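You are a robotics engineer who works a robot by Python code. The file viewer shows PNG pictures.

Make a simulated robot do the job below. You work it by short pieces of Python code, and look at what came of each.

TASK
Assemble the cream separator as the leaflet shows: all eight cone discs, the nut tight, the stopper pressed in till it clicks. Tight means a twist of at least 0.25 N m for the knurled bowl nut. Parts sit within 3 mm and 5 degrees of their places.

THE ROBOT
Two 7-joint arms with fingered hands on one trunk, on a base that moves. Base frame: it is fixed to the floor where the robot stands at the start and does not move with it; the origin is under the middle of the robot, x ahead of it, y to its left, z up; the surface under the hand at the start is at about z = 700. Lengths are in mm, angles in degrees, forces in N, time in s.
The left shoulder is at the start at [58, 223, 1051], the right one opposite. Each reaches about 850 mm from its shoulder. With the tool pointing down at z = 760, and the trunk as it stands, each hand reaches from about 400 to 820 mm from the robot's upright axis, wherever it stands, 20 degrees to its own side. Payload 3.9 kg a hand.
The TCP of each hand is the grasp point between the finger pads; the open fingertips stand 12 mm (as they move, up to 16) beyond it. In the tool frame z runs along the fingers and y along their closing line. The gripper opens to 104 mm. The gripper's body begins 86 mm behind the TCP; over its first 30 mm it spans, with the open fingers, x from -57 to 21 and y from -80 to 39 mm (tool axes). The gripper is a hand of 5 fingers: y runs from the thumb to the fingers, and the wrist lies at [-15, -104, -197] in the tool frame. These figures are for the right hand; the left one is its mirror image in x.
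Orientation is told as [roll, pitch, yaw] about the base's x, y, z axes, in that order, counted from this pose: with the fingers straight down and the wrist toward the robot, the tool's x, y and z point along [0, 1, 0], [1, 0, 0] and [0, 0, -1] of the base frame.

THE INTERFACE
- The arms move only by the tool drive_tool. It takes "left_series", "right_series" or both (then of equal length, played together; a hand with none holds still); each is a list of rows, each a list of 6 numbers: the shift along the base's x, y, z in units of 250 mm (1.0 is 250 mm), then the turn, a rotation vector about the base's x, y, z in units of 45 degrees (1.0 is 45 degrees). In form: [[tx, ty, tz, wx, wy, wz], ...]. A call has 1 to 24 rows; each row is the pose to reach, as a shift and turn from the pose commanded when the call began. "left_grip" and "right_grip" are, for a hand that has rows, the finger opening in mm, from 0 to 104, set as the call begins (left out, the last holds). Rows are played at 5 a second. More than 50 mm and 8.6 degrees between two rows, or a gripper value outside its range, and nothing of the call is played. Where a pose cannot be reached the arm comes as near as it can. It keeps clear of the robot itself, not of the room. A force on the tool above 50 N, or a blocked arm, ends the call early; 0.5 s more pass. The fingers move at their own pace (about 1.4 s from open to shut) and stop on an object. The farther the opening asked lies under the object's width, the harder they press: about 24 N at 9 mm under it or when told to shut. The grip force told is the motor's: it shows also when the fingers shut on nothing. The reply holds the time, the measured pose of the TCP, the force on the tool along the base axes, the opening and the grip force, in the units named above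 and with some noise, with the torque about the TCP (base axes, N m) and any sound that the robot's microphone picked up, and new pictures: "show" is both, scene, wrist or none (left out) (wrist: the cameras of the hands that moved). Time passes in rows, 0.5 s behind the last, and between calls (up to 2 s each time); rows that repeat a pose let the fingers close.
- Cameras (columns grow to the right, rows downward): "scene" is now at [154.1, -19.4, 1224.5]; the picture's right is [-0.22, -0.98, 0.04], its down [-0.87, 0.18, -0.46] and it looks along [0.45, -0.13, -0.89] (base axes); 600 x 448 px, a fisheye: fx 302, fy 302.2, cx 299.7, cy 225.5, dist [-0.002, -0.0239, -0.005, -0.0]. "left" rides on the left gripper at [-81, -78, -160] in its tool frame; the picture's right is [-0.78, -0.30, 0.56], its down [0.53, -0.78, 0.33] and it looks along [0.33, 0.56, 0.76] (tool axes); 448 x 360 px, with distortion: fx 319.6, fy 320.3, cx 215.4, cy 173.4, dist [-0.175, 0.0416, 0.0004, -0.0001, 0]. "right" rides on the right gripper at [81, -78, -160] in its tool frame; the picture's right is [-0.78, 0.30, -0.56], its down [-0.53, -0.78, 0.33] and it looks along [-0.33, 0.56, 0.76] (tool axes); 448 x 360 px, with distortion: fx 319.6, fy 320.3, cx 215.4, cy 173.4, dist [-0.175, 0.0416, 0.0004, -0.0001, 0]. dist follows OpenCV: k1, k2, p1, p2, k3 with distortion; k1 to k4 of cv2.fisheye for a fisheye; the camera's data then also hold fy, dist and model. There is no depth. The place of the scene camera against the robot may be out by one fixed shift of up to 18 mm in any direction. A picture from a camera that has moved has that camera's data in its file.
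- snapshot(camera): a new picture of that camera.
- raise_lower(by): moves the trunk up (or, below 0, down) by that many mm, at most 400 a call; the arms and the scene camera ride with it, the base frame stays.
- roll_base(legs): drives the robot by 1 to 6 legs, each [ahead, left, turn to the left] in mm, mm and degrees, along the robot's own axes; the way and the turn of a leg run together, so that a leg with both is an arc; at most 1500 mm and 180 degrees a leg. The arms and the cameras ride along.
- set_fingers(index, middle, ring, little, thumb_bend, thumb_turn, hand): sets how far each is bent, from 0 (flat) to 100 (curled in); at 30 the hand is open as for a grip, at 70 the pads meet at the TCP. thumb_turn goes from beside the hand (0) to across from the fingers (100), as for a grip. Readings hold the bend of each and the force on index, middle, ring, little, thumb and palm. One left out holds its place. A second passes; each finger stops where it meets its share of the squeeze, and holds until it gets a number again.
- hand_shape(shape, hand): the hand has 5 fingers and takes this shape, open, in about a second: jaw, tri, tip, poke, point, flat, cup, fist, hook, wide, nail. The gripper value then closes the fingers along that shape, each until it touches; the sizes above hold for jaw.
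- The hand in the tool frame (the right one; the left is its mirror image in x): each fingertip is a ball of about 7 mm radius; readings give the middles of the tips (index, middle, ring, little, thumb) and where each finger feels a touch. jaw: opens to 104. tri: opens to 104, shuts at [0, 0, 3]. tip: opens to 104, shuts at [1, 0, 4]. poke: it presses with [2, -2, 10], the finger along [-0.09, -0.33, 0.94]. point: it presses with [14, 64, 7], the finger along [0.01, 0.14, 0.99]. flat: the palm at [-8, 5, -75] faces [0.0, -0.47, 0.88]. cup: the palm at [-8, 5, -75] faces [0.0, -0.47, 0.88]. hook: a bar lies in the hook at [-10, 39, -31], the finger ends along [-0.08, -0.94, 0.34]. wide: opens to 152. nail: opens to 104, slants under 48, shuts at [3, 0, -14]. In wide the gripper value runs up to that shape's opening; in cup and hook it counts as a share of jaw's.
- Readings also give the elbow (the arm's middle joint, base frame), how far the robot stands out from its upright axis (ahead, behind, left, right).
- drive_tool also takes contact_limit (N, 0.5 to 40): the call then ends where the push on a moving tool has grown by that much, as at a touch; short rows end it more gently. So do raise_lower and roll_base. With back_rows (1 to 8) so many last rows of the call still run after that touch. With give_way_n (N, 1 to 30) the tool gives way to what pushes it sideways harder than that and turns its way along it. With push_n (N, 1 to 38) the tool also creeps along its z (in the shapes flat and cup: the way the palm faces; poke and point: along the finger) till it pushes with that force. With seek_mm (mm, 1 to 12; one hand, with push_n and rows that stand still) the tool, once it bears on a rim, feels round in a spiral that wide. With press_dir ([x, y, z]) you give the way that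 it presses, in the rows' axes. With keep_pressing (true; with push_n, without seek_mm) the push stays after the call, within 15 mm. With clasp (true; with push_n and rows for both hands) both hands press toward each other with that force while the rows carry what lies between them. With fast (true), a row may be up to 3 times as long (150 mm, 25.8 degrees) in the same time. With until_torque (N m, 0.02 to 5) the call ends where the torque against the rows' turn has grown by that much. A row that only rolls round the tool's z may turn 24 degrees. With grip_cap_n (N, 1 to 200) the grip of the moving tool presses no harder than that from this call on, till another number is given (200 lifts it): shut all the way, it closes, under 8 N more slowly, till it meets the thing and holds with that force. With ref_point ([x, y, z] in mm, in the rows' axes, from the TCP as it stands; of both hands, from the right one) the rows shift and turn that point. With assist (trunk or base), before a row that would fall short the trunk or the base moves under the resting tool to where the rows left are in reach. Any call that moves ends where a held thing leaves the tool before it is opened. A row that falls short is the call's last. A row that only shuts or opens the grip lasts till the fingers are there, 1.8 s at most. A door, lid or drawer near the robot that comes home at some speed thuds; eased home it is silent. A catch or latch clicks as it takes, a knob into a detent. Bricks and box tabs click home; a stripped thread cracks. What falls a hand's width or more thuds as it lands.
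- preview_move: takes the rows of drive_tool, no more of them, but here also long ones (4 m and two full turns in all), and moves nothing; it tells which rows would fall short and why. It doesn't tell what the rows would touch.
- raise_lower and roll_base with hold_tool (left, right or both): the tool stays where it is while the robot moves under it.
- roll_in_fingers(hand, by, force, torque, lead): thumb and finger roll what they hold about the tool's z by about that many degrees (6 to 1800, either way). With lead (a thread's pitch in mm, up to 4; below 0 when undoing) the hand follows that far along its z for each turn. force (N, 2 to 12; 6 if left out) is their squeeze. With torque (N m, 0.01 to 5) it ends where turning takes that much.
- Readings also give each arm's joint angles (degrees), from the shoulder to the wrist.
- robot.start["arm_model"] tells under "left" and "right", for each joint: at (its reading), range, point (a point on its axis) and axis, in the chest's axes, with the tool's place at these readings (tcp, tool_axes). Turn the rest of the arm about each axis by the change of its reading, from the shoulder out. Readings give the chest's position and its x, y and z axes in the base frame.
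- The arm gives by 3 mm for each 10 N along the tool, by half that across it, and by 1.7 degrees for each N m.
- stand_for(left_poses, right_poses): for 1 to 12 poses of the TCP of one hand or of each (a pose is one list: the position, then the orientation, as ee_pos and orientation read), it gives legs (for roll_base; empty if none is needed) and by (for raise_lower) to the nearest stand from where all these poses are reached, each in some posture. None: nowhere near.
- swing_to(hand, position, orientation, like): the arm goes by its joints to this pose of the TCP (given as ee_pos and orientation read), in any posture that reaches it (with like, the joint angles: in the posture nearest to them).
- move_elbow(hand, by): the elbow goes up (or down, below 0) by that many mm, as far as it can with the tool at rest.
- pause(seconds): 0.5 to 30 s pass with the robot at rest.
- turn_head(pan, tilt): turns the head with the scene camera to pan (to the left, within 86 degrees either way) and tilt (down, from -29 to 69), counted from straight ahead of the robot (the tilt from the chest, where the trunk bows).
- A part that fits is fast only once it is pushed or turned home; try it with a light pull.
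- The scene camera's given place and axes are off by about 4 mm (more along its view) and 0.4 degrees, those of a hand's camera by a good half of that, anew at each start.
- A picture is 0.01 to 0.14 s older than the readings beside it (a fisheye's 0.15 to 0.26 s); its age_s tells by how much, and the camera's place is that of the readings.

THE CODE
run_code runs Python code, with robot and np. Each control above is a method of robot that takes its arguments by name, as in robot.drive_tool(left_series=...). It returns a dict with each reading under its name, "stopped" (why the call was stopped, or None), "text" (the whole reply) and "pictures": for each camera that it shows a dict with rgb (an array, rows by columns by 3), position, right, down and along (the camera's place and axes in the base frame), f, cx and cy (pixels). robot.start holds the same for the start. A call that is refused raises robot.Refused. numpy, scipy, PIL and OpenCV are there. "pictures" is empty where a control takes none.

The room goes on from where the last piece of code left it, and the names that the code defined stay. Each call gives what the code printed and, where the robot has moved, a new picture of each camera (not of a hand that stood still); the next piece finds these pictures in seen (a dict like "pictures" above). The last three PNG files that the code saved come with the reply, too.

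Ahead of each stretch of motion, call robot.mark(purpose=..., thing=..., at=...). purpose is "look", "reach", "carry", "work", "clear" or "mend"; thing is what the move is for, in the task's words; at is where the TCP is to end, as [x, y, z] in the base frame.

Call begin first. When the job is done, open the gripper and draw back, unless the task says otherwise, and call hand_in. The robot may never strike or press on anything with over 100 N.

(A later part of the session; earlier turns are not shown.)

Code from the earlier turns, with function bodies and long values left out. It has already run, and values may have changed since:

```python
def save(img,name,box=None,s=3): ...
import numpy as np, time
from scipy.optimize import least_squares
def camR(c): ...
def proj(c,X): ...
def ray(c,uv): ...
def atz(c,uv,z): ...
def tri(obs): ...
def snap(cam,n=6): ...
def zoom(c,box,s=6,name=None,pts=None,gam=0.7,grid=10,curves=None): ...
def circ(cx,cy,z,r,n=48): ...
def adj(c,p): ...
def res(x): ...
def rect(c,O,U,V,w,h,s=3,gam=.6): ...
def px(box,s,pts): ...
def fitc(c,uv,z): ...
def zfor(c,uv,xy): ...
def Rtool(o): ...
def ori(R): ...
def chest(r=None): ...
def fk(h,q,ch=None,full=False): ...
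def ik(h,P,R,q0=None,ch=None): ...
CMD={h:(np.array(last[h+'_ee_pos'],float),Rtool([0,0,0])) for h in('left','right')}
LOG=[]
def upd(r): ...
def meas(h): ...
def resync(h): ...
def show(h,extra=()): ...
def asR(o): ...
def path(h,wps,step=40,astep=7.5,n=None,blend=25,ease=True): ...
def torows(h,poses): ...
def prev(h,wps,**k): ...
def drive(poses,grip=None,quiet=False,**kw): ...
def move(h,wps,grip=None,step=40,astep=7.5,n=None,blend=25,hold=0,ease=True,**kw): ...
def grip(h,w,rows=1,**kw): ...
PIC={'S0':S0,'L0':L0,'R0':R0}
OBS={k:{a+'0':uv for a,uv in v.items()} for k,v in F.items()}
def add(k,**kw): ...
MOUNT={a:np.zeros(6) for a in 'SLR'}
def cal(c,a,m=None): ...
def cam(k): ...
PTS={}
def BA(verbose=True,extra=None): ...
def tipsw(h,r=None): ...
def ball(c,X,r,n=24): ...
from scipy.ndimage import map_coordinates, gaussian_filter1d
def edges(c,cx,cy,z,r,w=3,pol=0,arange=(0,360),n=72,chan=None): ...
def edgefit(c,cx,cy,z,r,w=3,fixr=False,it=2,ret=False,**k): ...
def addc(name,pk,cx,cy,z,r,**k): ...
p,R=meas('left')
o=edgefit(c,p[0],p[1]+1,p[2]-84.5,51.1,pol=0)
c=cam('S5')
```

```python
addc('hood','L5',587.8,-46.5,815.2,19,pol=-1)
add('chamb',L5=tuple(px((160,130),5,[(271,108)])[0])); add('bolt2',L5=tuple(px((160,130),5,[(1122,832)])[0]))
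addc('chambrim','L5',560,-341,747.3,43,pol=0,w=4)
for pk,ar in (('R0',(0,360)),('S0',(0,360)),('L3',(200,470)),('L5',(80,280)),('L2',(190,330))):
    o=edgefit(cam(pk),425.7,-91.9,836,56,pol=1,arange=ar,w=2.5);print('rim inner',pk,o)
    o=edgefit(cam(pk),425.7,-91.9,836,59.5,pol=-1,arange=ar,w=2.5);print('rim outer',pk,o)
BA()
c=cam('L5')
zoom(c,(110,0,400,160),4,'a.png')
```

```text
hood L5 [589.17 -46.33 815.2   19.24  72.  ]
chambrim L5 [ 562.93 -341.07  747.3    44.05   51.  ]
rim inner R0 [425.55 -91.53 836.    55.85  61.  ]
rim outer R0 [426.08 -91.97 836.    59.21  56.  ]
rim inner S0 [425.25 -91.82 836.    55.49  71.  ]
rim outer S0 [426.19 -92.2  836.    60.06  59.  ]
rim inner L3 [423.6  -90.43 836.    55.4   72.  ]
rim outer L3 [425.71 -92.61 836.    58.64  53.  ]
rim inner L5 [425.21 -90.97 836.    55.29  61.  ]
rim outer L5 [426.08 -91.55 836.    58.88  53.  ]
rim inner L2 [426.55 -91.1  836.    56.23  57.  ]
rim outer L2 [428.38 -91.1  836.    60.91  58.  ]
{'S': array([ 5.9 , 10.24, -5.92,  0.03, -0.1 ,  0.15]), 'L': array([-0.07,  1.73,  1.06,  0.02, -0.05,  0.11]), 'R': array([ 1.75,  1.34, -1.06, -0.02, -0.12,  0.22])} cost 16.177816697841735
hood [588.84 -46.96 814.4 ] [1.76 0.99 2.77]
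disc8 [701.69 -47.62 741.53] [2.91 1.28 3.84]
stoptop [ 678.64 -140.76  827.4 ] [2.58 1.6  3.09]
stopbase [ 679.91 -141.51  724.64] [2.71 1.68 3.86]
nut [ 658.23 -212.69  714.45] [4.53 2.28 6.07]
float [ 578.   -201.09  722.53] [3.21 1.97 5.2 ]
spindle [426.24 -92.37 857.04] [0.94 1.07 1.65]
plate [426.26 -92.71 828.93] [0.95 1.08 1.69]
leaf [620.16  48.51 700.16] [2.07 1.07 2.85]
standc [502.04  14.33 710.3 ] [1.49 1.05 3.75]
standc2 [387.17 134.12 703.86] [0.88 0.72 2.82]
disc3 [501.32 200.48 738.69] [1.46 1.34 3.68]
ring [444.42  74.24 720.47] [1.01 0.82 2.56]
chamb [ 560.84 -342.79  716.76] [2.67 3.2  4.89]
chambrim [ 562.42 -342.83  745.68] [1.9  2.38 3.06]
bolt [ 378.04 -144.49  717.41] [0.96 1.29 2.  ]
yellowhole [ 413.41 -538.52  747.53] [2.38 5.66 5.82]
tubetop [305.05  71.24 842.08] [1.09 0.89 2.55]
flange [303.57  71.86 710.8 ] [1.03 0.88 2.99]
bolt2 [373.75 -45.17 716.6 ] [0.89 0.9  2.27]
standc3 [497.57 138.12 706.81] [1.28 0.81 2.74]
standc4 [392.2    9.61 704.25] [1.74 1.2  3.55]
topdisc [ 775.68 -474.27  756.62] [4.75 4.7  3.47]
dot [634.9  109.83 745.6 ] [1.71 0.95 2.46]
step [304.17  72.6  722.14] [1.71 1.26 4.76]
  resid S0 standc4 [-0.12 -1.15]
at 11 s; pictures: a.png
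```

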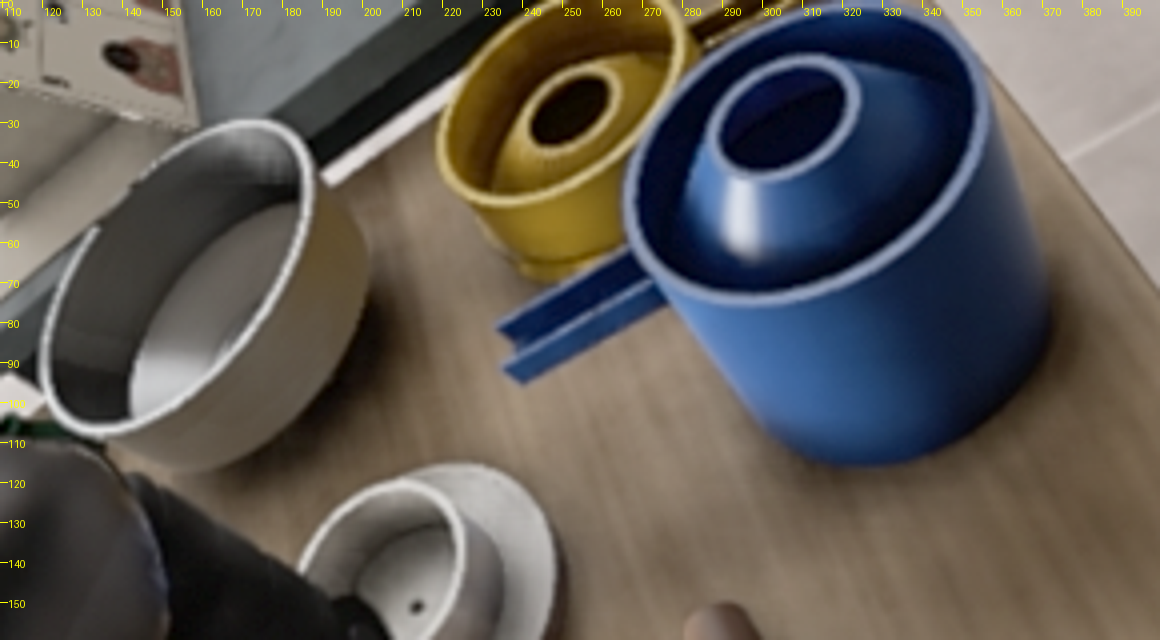

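```python
ZT=698.5
def tric(pks,cx,cy,z,r,pr=True,**k):
    obs=[];os_=[]
    for pk in pks:
        c=cam(pk);o=edgefit(c,cx,cy,z,r,**k);obs.append((c,proj(c,o[:3])[0]));os_.append(o)
    X,e=tri(obs)
    if pr: print('  ',[o.round(1) for o in os_],'->',X,np.round(e,1).ravel())
    return X
print('on table')
tric(['L3','S0'],304,72,721,33.7,pol=1,w=2,arange=(60,300))
tric(['L3','L2'],304,72,721,33.7,pol=1,w=2,arange=(60,300))
for pk,(x,y,dz) in (('L4',(304,72,0)),('L5',(423,-91.5,182.6))):
    c=cam(pk)
    print(pk,c['position'])
    print(' conebase',edgefit(c,x,y,721+dz,33.7,pol=1,w=2.5,arange=(90,330)))
    print(' conetop',edgefit(c,x,y,757+dz,14,pol=-1,w=2.5,arange=(170,340)))
    print(' step',edgefit(c,x,y,721+dz,39.7,pol=-1,w=2.5,arange=(90,330)))
c=cam('S5');x,y,dz=423,-91.5,182.6
print(' conebase',edgefit(c,x,y,721+dz,33.7,pol=1,w=2.5,arange=(70,290)))
print(' conetop',edgefit(c,x,y,757+dz,14,pol=-1,w=2.5,arange=(50,310)))
print(' flange',edgefit(c,x,y,709+dz,51,pol=-1,w=2.5,arange=(50,310)))
M=[(ZT,51),(709,51),(721,39.7),(721,33.7),(757,14),(842,8)]
zoom(c,(250,65,340,195),8,'b.png',curves=[proj(c,circ(x,y,z+dz,r)) for z,r in M])
c=cam('L5');zoom(c,(135,180,360,330),6,'a.png',curves=[proj(c,circ(x,y,z+dz,r)) for z,r in M])
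```

```text
on table
   [array([304. ,  71.5, 721. ,  34.2,  70. ]), array([305.4,  72.6, 721. ,  35.3,  67. ])] -> [303.98  72.11 723.  ] [-0.8  0.4  0.1  0.4]
   [array([304. ,  71.5, 721. ,  34.2,  70. ]), array([305.1,  72.1, 721. ,  34.7,  70. ])] -> [305.54  71.11 718.02] [-0.2  0.6  0.1 -0.5]
L4 [209.89 135.65 951.46]
 conebase [304.31  71.95 721.    34.6   67.  ]
 conetop [303.48  70.77 757.    13.29  59.  ]
 step [303.4   71.45 721.    38.87  51.  ]
L5 [ 331.99  -30.65 1136.46]
 conebase [424.25 -91.92 903.6   33.75  64.  ]
 conetop [423.87 -95.32 939.6   11.95  61.  ]
 step [425.43 -90.48 903.6   40.84  37.  ]
 conebase [425.99 -92.68 903.6   33.6   70.  ]
 conetop [427.02 -93.39 939.6   14.86  43.  ]
 flange [427.26 -92.39 891.6   51.04  58.  ]
at 11 s; pictures: b.png, a.png
```

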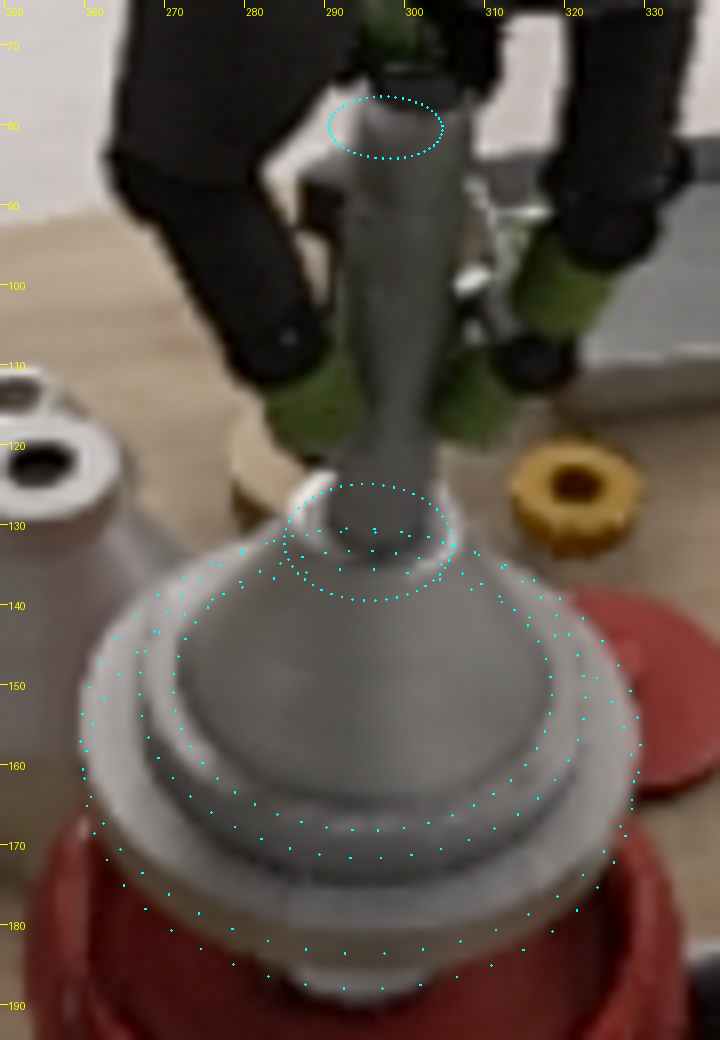

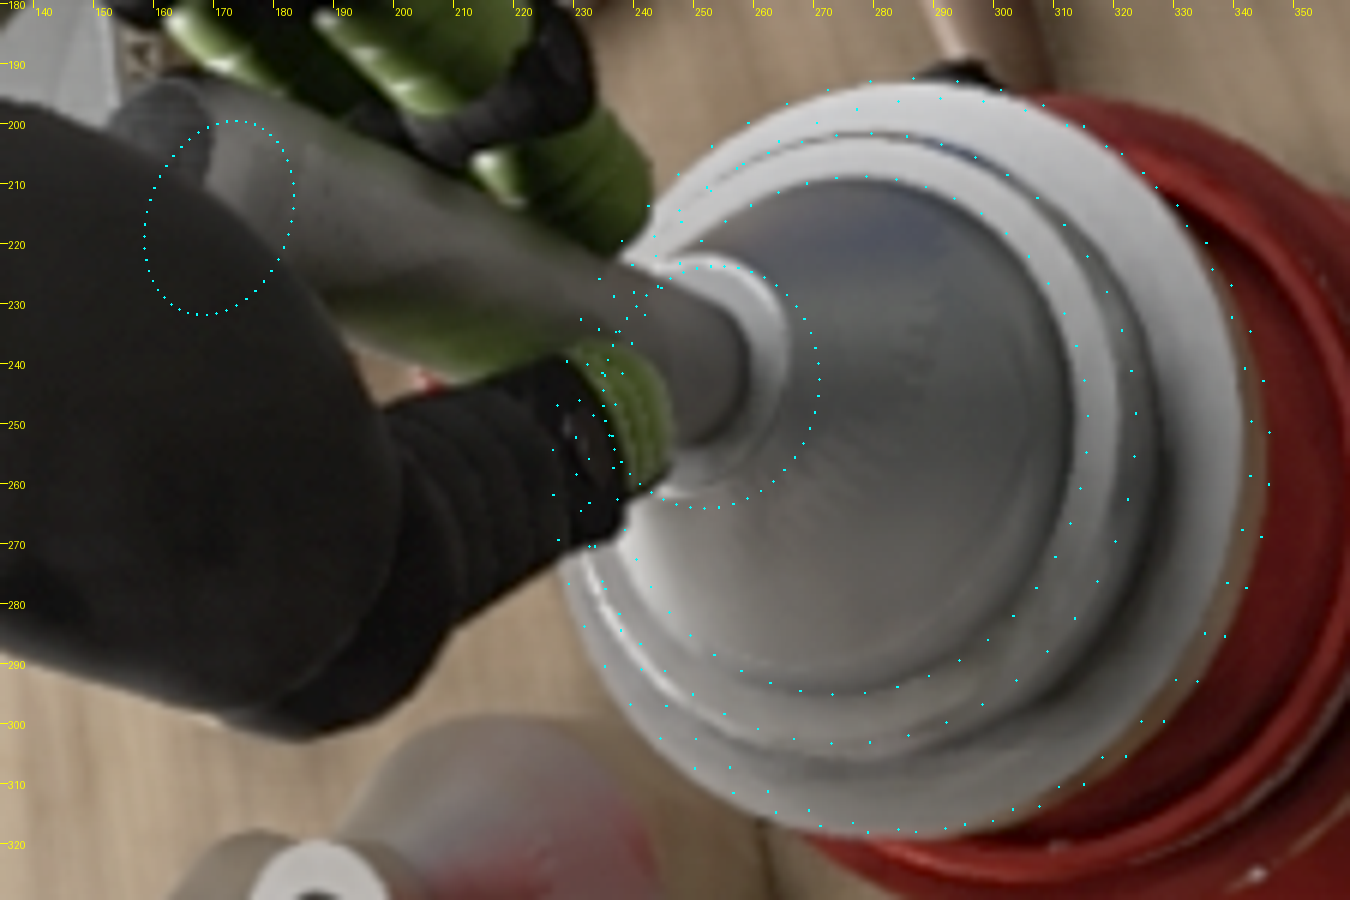

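```python
r=robot.snapshot(camera='left');print(r['text']);print(r['pictures']['left']['position'],PIC['L5']['position'],PIC['L5']['_sd'])
def tcp_from_cam(c,h):
    sg=1 if h=='right' else -1
    Rc=np.array([[-0.78,0.30*sg,-0.56*sg],[-0.53*sg,-0.78,0.33],[-0.33*sg,0.56,0.76]])
    c0=robot.start['pictures'][h]; Rt0=Rtool(robot.start[h+'_orientation']); Rc=camR(c0)@Rt0
    Rt=camR(c).T@Rc
    return np.array(c['position'])-Rt@np.array([81*sg,-78,-160]),ori(Rt)
for k in('L0','L2','L3','L4','L5'): print(k,tcp_from_cam(PIC[k],'left'))
print([ (l['time'],l['left_ee_pos'],l['chest position']) for l in LOG])
```

```text
taken
[ 330.8  -31.6 1137.8] [ 330.8  -31.6 1137.8] [0. 0. 0.]
L0 (array([ 487.06,  125.46, 1056.76]), array([-0. ,  0.1, -0.1]))
L2 (array([310.02,  71.08, 901.31]), array([  0.15,   0.15, -79.84]))
L3 (array([301.67,  71.94, 792.36]), array([  0.01,   0.11, -80.38]))
L4 (array([301.62,  71.67, 792.68]), array([  0.03,   0.12, -80.39]))
L5 (array([424.14, -94.08, 977.71]), array([  0.11,   0.18, -80.17]))
[(0.9, [488.3, 126.1, 1058.0], [19.8, -0.3, 1056.4]), (4.5, [310.1, 71.1, 900.2], [20.4, -0.1, 1057.7]), (5.9, [303.7, 71.2, 793.2], [20.2, 0.1, 1057.7]), (7.8, [303.7, 70.9, 793.5], [20.3, 0.0, 1057.7]), (11.5, [422.6, -94.2, 976.1], [20.8, -0.8, 1058.4])]
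at 11 s; pictures: none, as the robot has not moved
```

```python
RCT={h:camR(robot.start['pictures'][h])@Rtool(robot.start[h+'_orientation']) for h in('left','right')}
def cam_from_tcp(c,h,r):
    sg=1 if h=='right' else -1
    c=dict(c);Rt=Rtool(r[h+'_orientation']); c['position']=np.array(r[h+'_ee_pos'])+Rt@np.array([81*sg,-78,-160.]); return c
RD={'L0':robot.start,'R0':robot.start,'L2':LOG[1],'L3':LOG[2],'L4':LOG[3],'L5':LOG[4]}
PICgiven=dict(PIC);M0={k:v.copy() for k,v in MOUNT.items()}
for k,r in RD.items(): PIC[k]=cam_from_tcp(PICgiven[k],'left' if k[0]=='L' else 'right',r)
BA()
```

```text
{'S': array([ 4.16, 10.35, -5.56,  0.01,  0.03,  0.01]), 'L': array([ 0.28,  2.42,  0.05,  0.14,  0.03, -0.1 ]), 'R': array([ 0.14,  0.03, -1.21, -0.08,  0.01,  0.09])} cost 14.591979665599125
hood [586.84 -44.68 816.65] [1.75 0.98 2.76]
disc8 [698.37 -45.06 745.28] [2.87 1.27 3.8 ]
stoptop [ 675.54 -137.81  830.17] [2.56 1.59 3.07]
stopbase [ 676.46 -138.12  728.51] [2.68 1.66 3.83]
nut [ 655.38 -208.77  717.58] [4.48 2.25 6.01]
float [ 575.91 -197.29  725.32] [3.18 1.94 5.16]
spindle [425.3  -89.68 858.96] [0.94 1.07 1.64]
plate [425.31 -89.89 831.15] [0.95 1.08 1.68]
leaf [617.78  50.58 704.1 ] [2.06 1.07 2.82]
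standc [500.16  16.76 714.49] [1.48 1.04 3.71]
standc2 [386.07 135.75 708.88] [0.87 0.71 2.8 ]
disc3 [499.84 201.76 742.88] [1.45 1.34 3.66]
ring [443.02  76.34 724.44] [1.   0.81 2.54]
chamb [ 558.92 -338.14  718.71] [2.65 3.16 4.83]
chambrim [ 560.43 -338.24  747.48] [1.88 2.36 3.03]
bolt [ 377.59 -140.77  720.19] [0.95 1.28 1.98]
yellowhole [ 412.47 -533.05  748.24] [2.37 5.61 5.79]
tubetop [304.71  73.27 844.35] [1.08 0.88 2.55]
flange [303.33  74.22 716.74] [1.05 0.89 3.03]
bolt2 [373.46 -42.33 718.88] [0.89 0.9  2.26]
standc3 [495.83 139.64 711.15] [1.27 0.8  2.72]
standc4 [391.62  12.31 707.45] [1.73 1.19 3.53]
topdisc [ 771.4  -468.39  759.2 ] [4.7  4.64 3.44]
dot [632.53 111.33 749.24] [1.7  0.95 2.44]
step [302.62  75.88 731.66] [1.69 1.23 4.68]
  resid S0 standc4 [-0.13 -1.14]
at 11 s; pictures: none, as the robot has not moved
```

```python
PIC.update(PICgiven);MOUNT.update(M0)
BA(verbose=False)
Xb=tric(['L5','S5'],423,-91.5,906,33.7,pol=1,w=2.5,arange=(90,290))
Xr=tric(['L5','S5'],426,-92,835,55.4,pol=1,w=2.5,arange=(80,280))
print(PTS['spindle'],PTS['plate'])
```

```text
[array([423.3, -91.3, 906. ,  33.4,  69. ]), array([423.3, -92.4, 906. ,  32.9,  70. ])] -> [423.56 -91.96 905.53] [-0.3 -0.6 -0.3  0.1]
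   [array([425.2, -91.6, 835. ,  55.4,  58. ]), array([426.8, -92.9, 835. ,  56.1,  66. ])] -> [424.22 -91.61 838.29] [-0.3 -0.7 -0.4  0.1]
[426.24 -92.37 857.04] [426.26 -92.71 828.93]
at 11 s; pictures: none, as the robot has not moved
```

```python
def rel(h,d): return CMD[h][0]+np.array(d,float)
move('left',[(rel('left',(2.1,-0.6,-15)),None),(rel('left',(2.1,-0.6,-58)),None)],step=8,blend=4,ease=False,contact_limit=6)
```

```text
left t 13.5 pos [427.7, -93.4, 951.5] ori [0.0, 0.1, -80.3] F [-0.2, 0.2, -1.3] T [-0.02, -0.02, 0.01] w 3.9 gf 24.4 ff [20.0, 29.2, 0.0, 0.0, 20.2, 0.0] | stopped: stopped in row 6 (left hand): the force on the tool changed by as much as was asked; the commanded pose now lies on the row's line, as far along as the tool got
   > left_touch: [[-7.1, 4.3, 4.1], [8.0, 9.4, 5.1], -, -, [-1.2, -6.1, 2.8]]
   > left joints allow a turn about the tool's z of: [120.0, -110.0]
   > stopped in row 6 (left hand): the force on the tool changed by as much as was asked; the commanded pose now lies on the row's line, as far along as the tool got
at 14 s; pictures: scene, left
```

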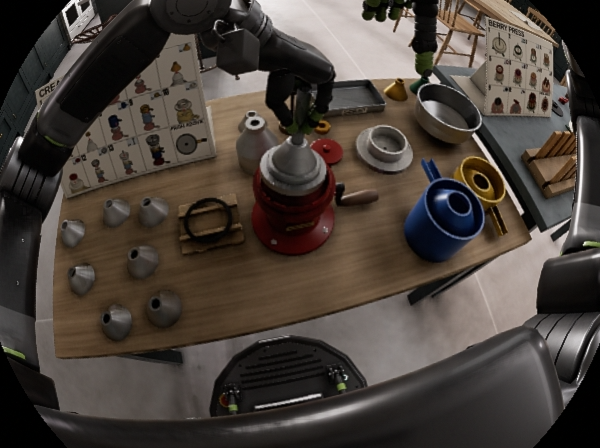

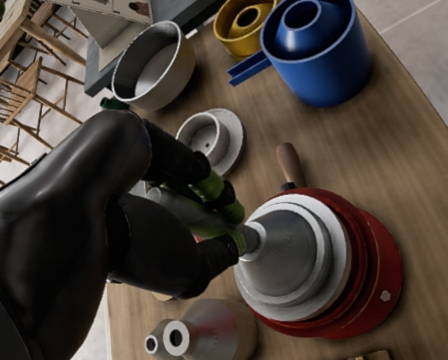

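```python
show('left',['fingertips'])
PIC['L6']=snap('left',3);PIC['S6']=snap('scene',3)
print(tcp_from_cam(PIC['L6'],'left'))
Xb=tric(['L6','S6'],426,-92.5,881,33.7,pol=1,w=4,arange=(90,290))
x,y,dz=Xb[0],Xb[1],Xb[2]-721
c=cam('S6');zoom(c,(250,85,340,215),8,'b.png',curves=[proj(c,circ(x,y,z+dz,r)) for z,r in M]+[proj(c,circ(425.7,-92,836,59))])
c=cam('L6');zoom(c,(135,170,380,340),5,'a.png',curves=[proj(c,circ(x,y,z+dz,r)) for z,r in M]+[proj(c,circ(425.7,-92,836,59))])
```

```text
left t 13.5 pos [427.7, -93.4, 951.5] ori [0.0, 0.1, -80.3] F [-0.2, 0.2, -1.3] T [-0.02, -0.02, 0.01] w 3.9 gf 24.4 ff [20.0, 29.2, 0.0, 0.0, 20.2, 0.0] | stopped: stopped in row 6 (left hand): the force on the tool changed by as much as was asked; the commanded pose now lies on the row's line, as far along as the tool got
    fingertips [[-10.0, 5.5, 3.7], [9.1, 10.8, 5.9], [24.5, -4.1, -65.3], [37.1, -5.6, -71.5], [-3.0, -11.3, 1.7]]
   > left_touch: [[-7.1, 4.3, 4.1], [8.0, 9.4, 5.1], -, -, [-1.2, -6.1, 2.8]]
   > left joints allow a turn about the tool's z of: [120.0, -110.0]
   > stopped in row 6 (left hand): the force on the tool changed by as much as was asked; the commanded pose now lies on the row's line, as far along as the tool got
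(array([427.89, -93.69, 950.85]), array([ -0.01,   0.25, -80.27]))
   [array([424.7, -90.2, 881. ,  33.8,  52. ]), array([423.3, -92.1, 881. ,  31.9,  46. ])] -> [426.65 -92.21 876.49] [-0.5 -0.9 -0.5  0.2]
at 14 s; pictures: b.png, a.png
```

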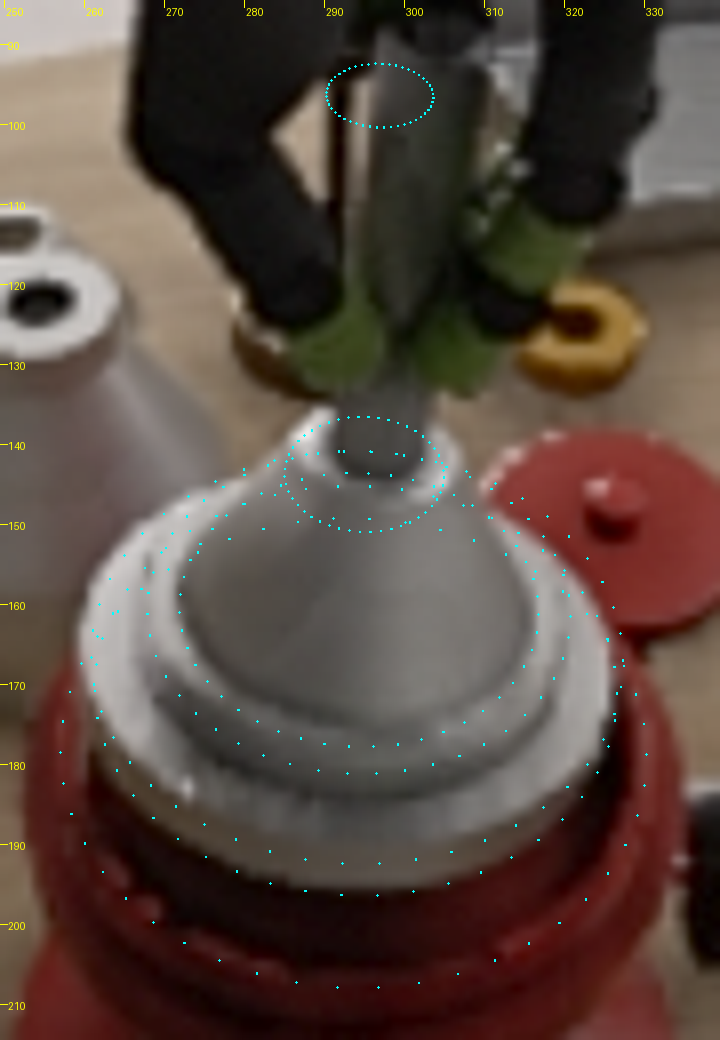

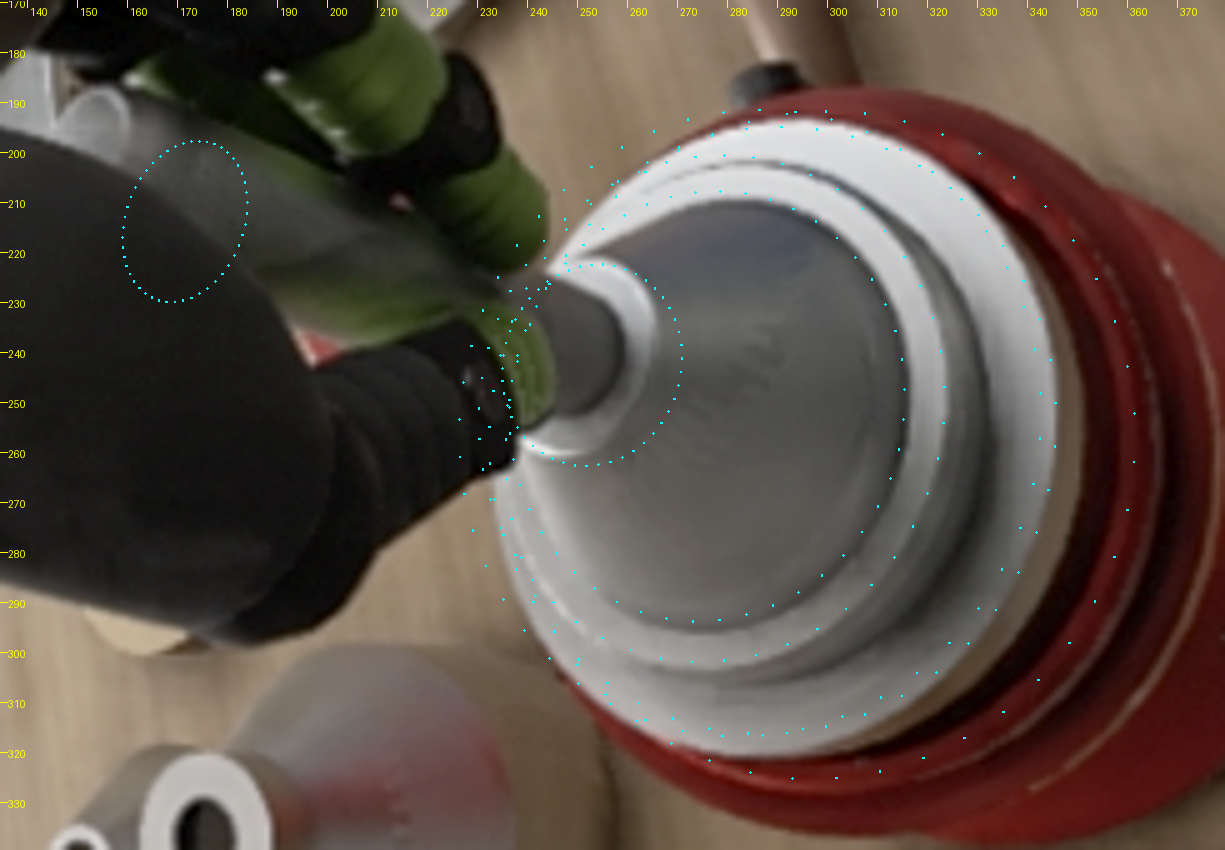

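```python
def frame(t):  # tilt (tx,ty) in deg: top leans toward +x,+y
    a=np.array([np.tan(np.radians(t[0])),np.tan(np.radians(t[1])),1.]);a/=np.linalg.norm(a)
    u=np.array([1.,0,0])-a[0]*a;u/=np.linalg.norm(u);return u,np.cross(a,u),a
def circ3(x,h,r,ang):
    u,v,a=frame(x[3:5]);ang=np.radians(ang)
    return np.array(x[:3])+h*a+r*(np.outer(np.cos(ang),u)+np.outer(np.sin(ang),v))
def sil(c,x,h0,r0,h1,r1,n=12):
    """two silhouette lines of a cone section"""
    u,v,a=frame(x[3:5]);d=c['position']-(np.array(x[:3])+h0*a);k=(r1-r0)/(h1-h0)
    rho=np.hypot(d@u,d@v);ph=np.arctan2(d@v,d@u);cs=(r0+k*(d@a))/rho
    if abs(cs)>=1: return []
    t=np.linspace(0,1,n);out=[]
    for sg in(1,-1):
        an=ph+sg*np.arccos(cs);e=np.cos(an)*u+np.sin(an)*v
        out.append(np.array(x[:3])+np.outer(h0+t*(h1-h0),a)+np.outer(r0+t*(r1-r0),e))
    return out
def dist_curve(q,cur):
    A=cur[:-1];B=cur[1:];D=B-A;t=np.clip(((q[:,None]-A)*D).sum(2)/(D*D).sum(1),0,1)
    E=q[:,None]-(A+t[...,None]*D);d=np.linalg.norm(E,axis=2);j=d.argmin(1);i=np.arange(len(q))
    return d[i,j]*np.sign(D[j,0]*E[i,j,1]-D[j,1]*E[i,j,0])
ANG=np.linspace(0,360,121)
def posefit(items,x0,prior=None):
    """items: (cam, ('c',h,r) or ('s',h0,r0,h1,r1), pixel pts)"""
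    def f(x):
        r=[]
        for c,m,q in items:
            q=np.atleast_2d(np.array(q,float))
            if m[0]=='c': r+=list(dist_curve(q,proj(c,circ3(x,m[1],m[2],ANG))))
            elif m[0]=='p': r+=list((proj(c,circ3(x,m[1],0,[0]))-q).ravel())
            else:
                ds=np.array([dist_curve(q,proj(c,l)) for l in sil(c,x,*m[1:])]);r+=list(ds[np.abs(ds).argmin(0),np.arange(len(q))])
        return np.r_[r,prior(x) if prior else []]
    s=least_squares(f,x0,loss='soft_l1',f_scale=0.7,diff_step=None,x_scale=1.0);return s.x,np.sqrt(np.mean(s.fun**2))
def overlay(c,x,model,sils=()):
    return [proj(c,circ3(x,h,r,ANG[::2])) for h,r in model]+[proj(c,l) for s_ in sils for l in sil(c,x,*s_)]
# model heights from the table view L2 (axis fixed at the adjusted place)
c=cam('L2');b=(250,205)
for nm,pts in [('conebase',[(470,280),(630,226),(800,290),(908,510),(840,720),(650,812),(480,760)]),('conetop',[(470,352),(525,338),(610,380),(645,470),(600,570),(520,602),(440,582),(405,540)]),('step',[(303,540),(450,240),(630,178),(840,260),(955,500),(900,750),(660,875),(440,790)]),('top',[(91,362),(120,282),(190,256),(245,282),(264,345),(228,425),(160,455),(110,430)])]:
    zs=np.arange(700,860,.5);o=np.array([fitc(c,px(b,9,pts),z) for z in zs]);j=np.argmin(np.hypot(o[:,0]-304.3,o[:,1]-71.9));print(nm,o[j])
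cL=cam('L6');cS=cam('S6');bL=(135,170);bS=(250,85)
items=[(cL,('c',23,34),px(bL,5,[(600,250),(740,199),(850,250),(909,390),(860,540),(700,632),(580,590)])),
(cL,('c',60,14),px(bL,5,[(555,268),(595,257),(640,280),(657,330),(635,410),(570,456),(530,440)])),
(cL,('c',10,51),px(bL,5,[(570,240),(680,145),(800,118),(930,160),(1030,280),(1056,400),(1020,560),(930,680),(600,700),(520,590)])),
(cL,('c',143.5,8),px(bL,5,[(57,128),(75,97),(103,87),(126,105),(130,140)])),
(cS,('c',23,34),px(bS,8,[(178,600),(220,680),(350,728),(470,705),(537,630)])),
(cS,('c',10,51),px(bS,8,[(79,630),(110,730),(220,815),(350,843),(500,815),(600,730),(613,660),(110,560)])),
(cS,('s',60,10,140,10),px(bS,8,[(331,440),(428,440),(378,100),(488,100),(372,170)]))]
x,e=posefit(items,[426,-92,857,0,-3]);print(x,e)
MB=[(0,51),(10,51),(23,39.7),(23,34),(60,14),(143.5,8)]
zoom(cS,(250,85,340,215),8,'b.png',curves=overlay(cS,x,MB,[(60,10,140,10)]))
zoom(cL,(135,170,380,340),5,'a.png',curves=overlay(cL,x,MB,[(60,10,140,10)]))
```

```text
conebase [304.4  72.1 720.5  33.8   0.4]
conetop [304.1  71.7 760.   14.    0.2]
step [304.8  72.4 719.5  40.    0.9]
top [304.4  72.1 845.    8.    0.3]
[421.85 -87.99 857.15   6.46  -5.91] 1.0790837721093074
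at 14 s; pictures: b.png, a.png
```

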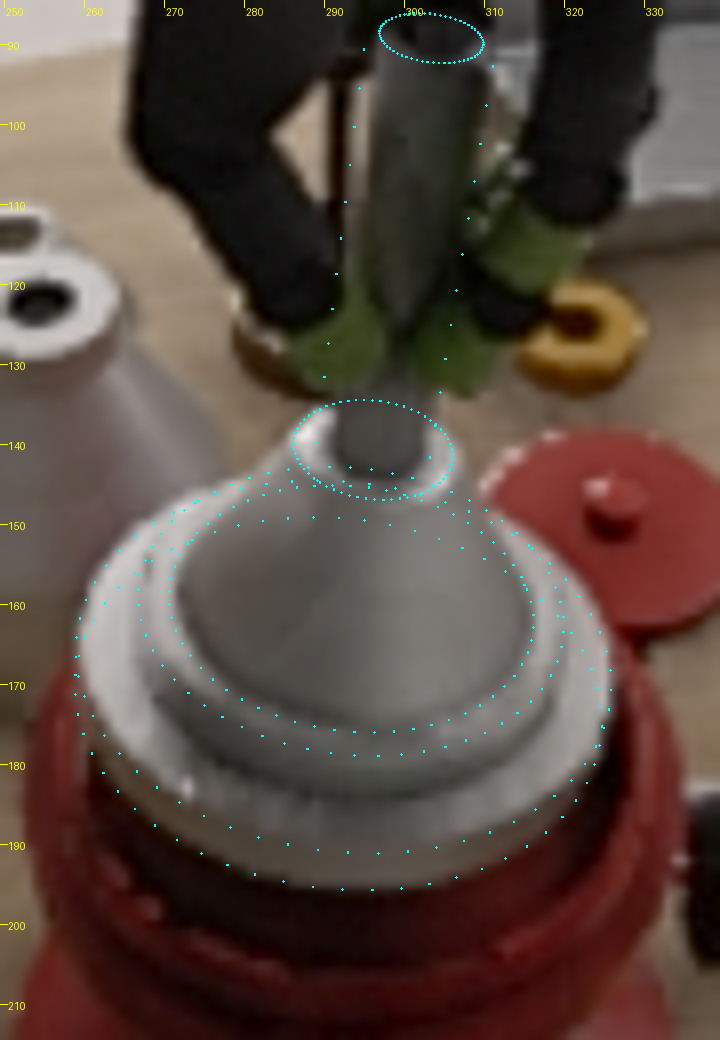

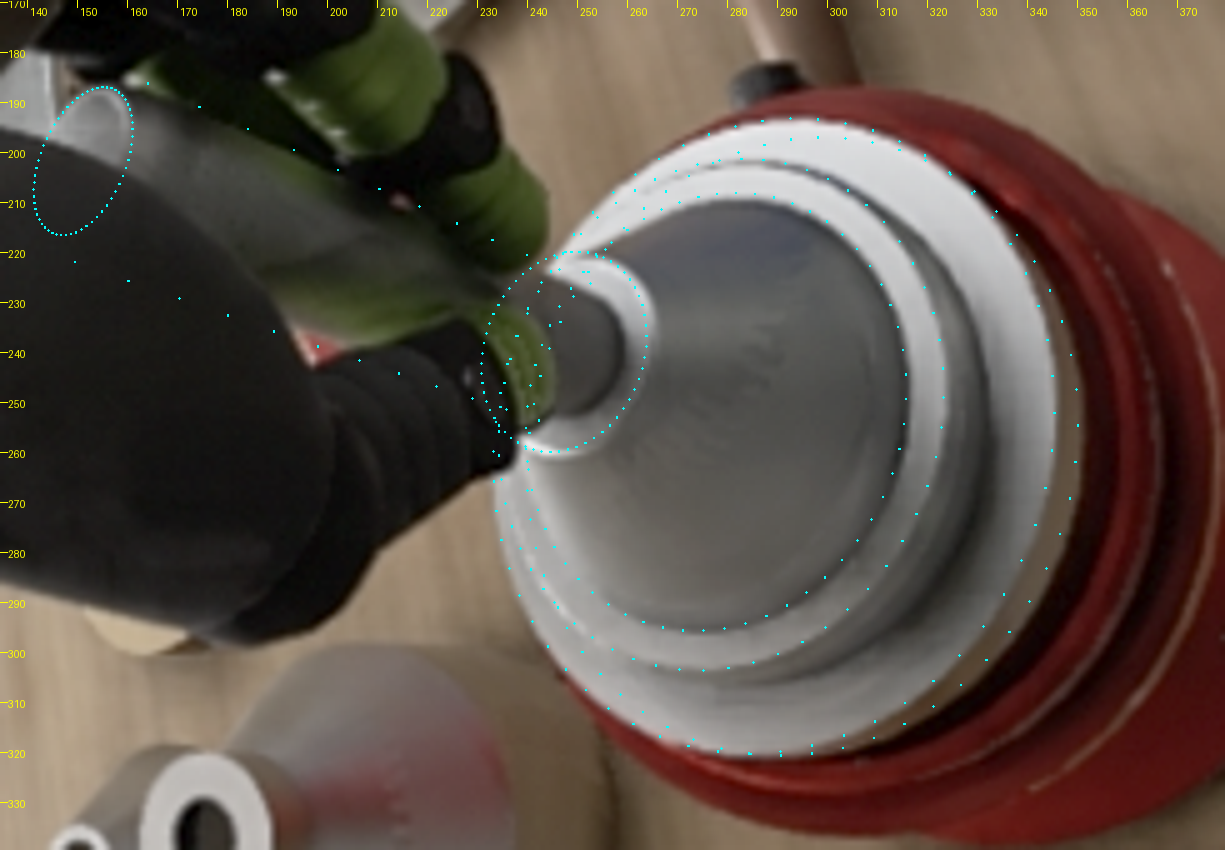

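```python
robot.mark(purpose='mend',thing='bowl base',at=[428,-93,956])
move('left',[(rel('left',(0,0,4)),None)],grip=0,hold=2,grip_cap_n=11)
show('left',['fingertips'])
PIC['L7']=snap('left',3);PIC['S7']=snap('scene',3);cL=cam('L7');cS=cam('S7')
print(tcp_from_cam(PIC['L7'],'left'))
x7=x+np.array([0,0,4,0,0])
zoom(cS,(250,85,340,215),8,'b.png',curves=overlay(cS,x7,MB,[(60,10,140,10)]))
zoom(cL,(135,170,380,340),5,'a.png',curves=overlay(cL,x7,MB,[(60,10,140,10)]))
```

```text
left t 14.6 pos [427.7, -93.4, 953.7] ori [0.0, 0.1, -80.3] F [0.0, 0.5, -3.6] T [-0.02, -0.01, -0.01] w 5.0 gf 11.3 ff [8.7, 14.7, 0.1, 0.0, 10.1, 0.0] | stopped: None
   > left_touch: [[-5.0, 2.9, 3.1], [7.9, 8.5, 4.9], -, -, [3.7, -8.8, 3.1]]
   > left joints allow a turn about the tool's z of: [120.0, -110.0]
left t 14.6 pos [427.7, -93.4, 953.7] ori [0.0, 0.1, -80.3] F [0.0, 0.5, -3.6] T [-0.02, -0.01, -0.01] w 5.0 gf 11.3 ff [8.7, 14.7, 0.1, 0.0, 10.1, 0.0] | stopped: None
    fingertips [[-8.7, 5.6, 4.8], [7.8, 13.0, 6.1], [24.5, -4.1, -65.3], [37.1, -5.6, -71.5], [2.8, -12.9, 2.0]]
   > left_touch: [[-5.0, 2.9, 3.1], [7.9, 8.5, 4.9], -, -, [3.7, -8.8, 3.1]]
   > left joints allow a turn about the tool's z of: [120.0, -110.0]
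(array([427.83, -94.61, 952.88]), array([  0.04,   0.21, -80.28]))
at 15 s; pictures: scene, left, b.png, a.png
```

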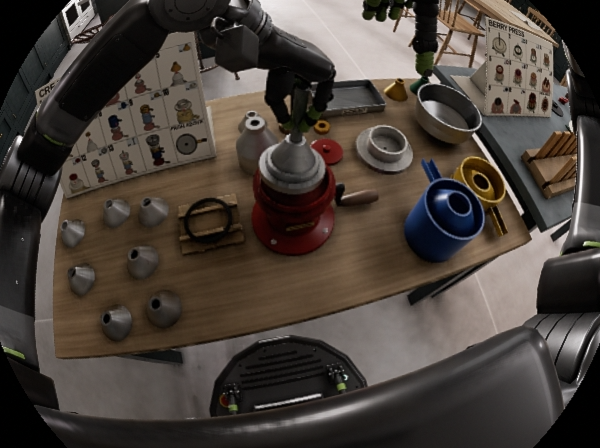

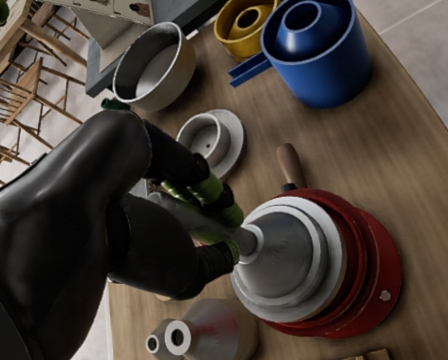

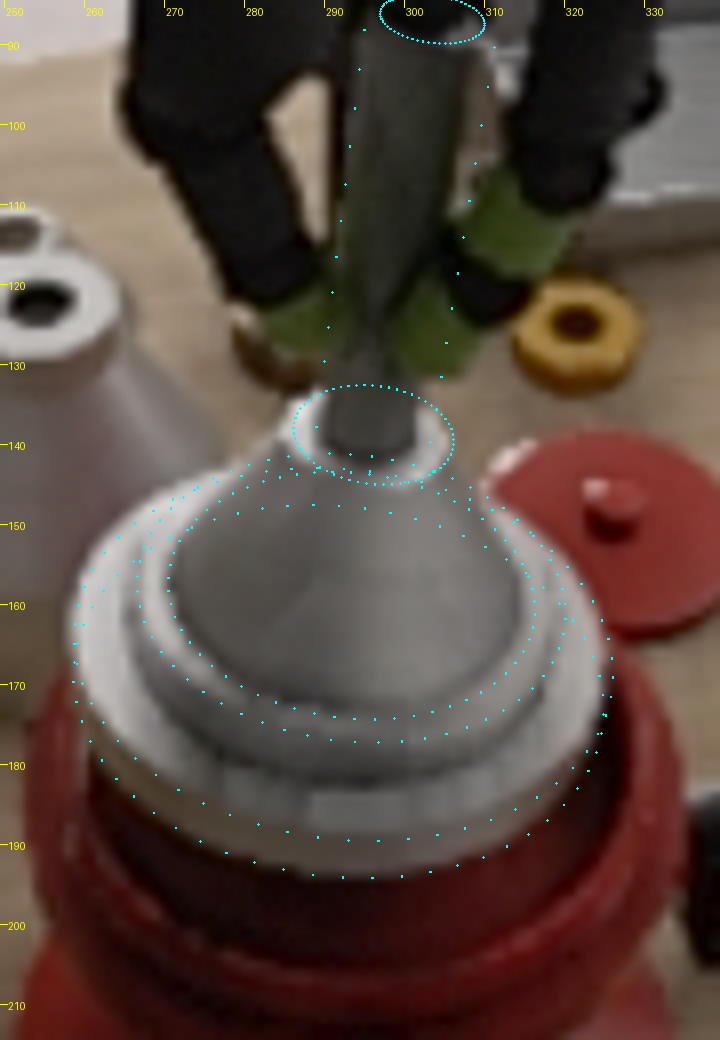

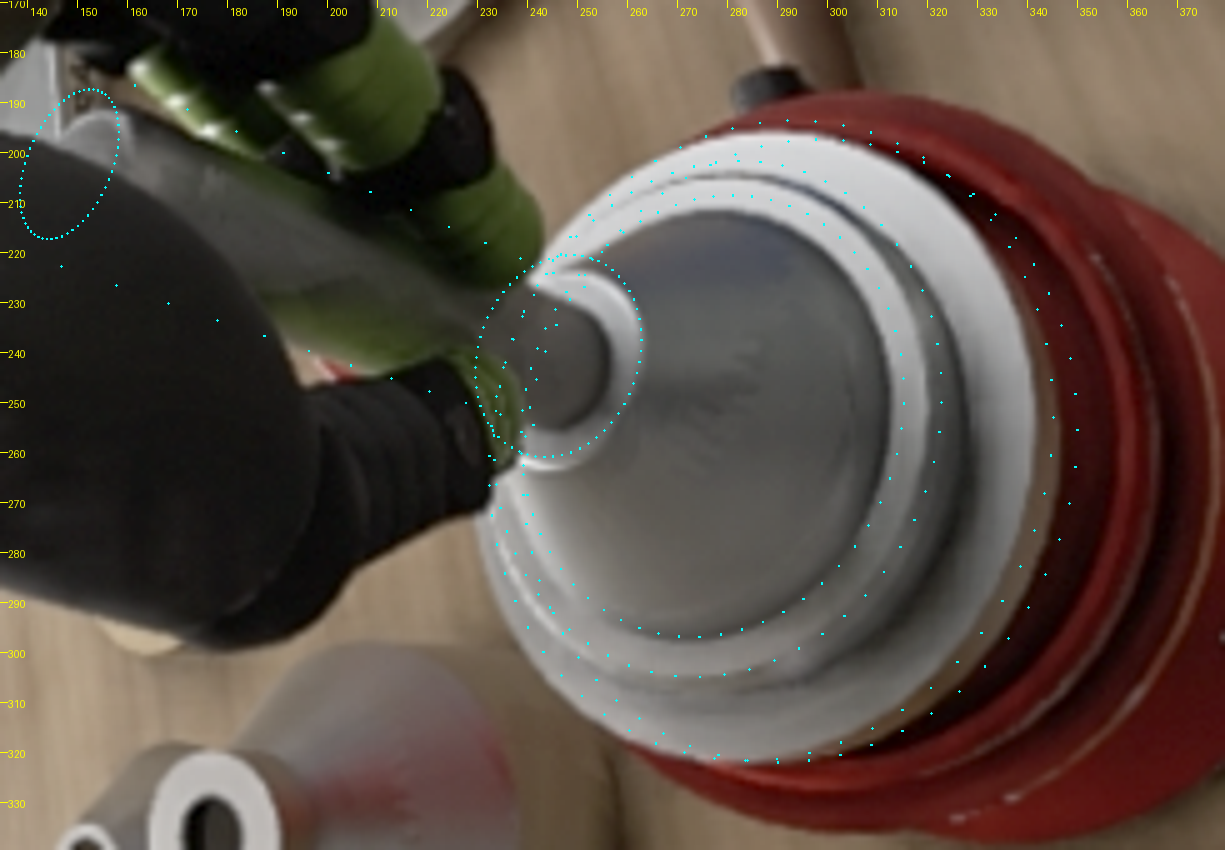

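```python
items=[(cL,('c',22,34),px(bL,5,[(590,255),(720,210),(830,260),(890,400),(845,545),(690,637),(580,597)])),
(cL,('c',61.5,14),px(bL,5,[(535,280),(580,269),(625,290),(642,345),(620,420),(560,470),(525,465)])),
(cL,('c',9,51),px(bL,5,[(560,243),(670,155),(785,131),(915,170),(1010,290),(1035,410),(1000,565),(910,690),(590,715),(500,590)])),
(cL,('c',0,51),px(bL,5,[(1060,440),(1030,580),(930,700)])),
(cL,('c',146.5,8),px(bL,5,[(60,135),(80,117),(105,110),(126,128),(130,160)])),
(cS,('c',22,34),px(bS,8,[(167,590),(205,665),(345,713),(460,690),(527,615)])),
(cS,('c',9,51),px(bS,8,[(68,625),(100,720),(215,800),(350,828),(490,803),(590,720),(606,650),(100,545)])),
(cS,('c',0,51),px(bS,8,[(150,800),(350,878),(520,835)])),
(cS,('s',62,9,140,9),px(bS,8,[(320,425),(420,430),(357,70),(473,70),(350,150)]))]
x,e=posefit(items,x7);print(x,e)
MB=[(0,51),(9,51),(22,39.7),(22,34),(61.5,14),(146.5,8)]
zoom(cS,(250,85,340,215),8,'b.png',curves=overlay(cS,x,MB,[(62,9,140,9)]))
zoom(cL,(135,170,380,340),5,'a.png',curves=overlay(cL,x,MB,[(62,9,140,9)]))
u,v,a=frame(x[3:5]);pT,oT=tcp_from_cam(PIC['L7'],'left');q=x[:3]+a*(pT[2]-4-x[2]);print('axis at grip, tool frame',Rtool(oT).T@(q-pT))
```

```text
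[426.69 -89.19 856.86   4.09  -4.26] 0.9120423898034464
axis at grip, tool frame [5.09 2.31 4.48]
at 15 s; pictures: b.png, a.png
```

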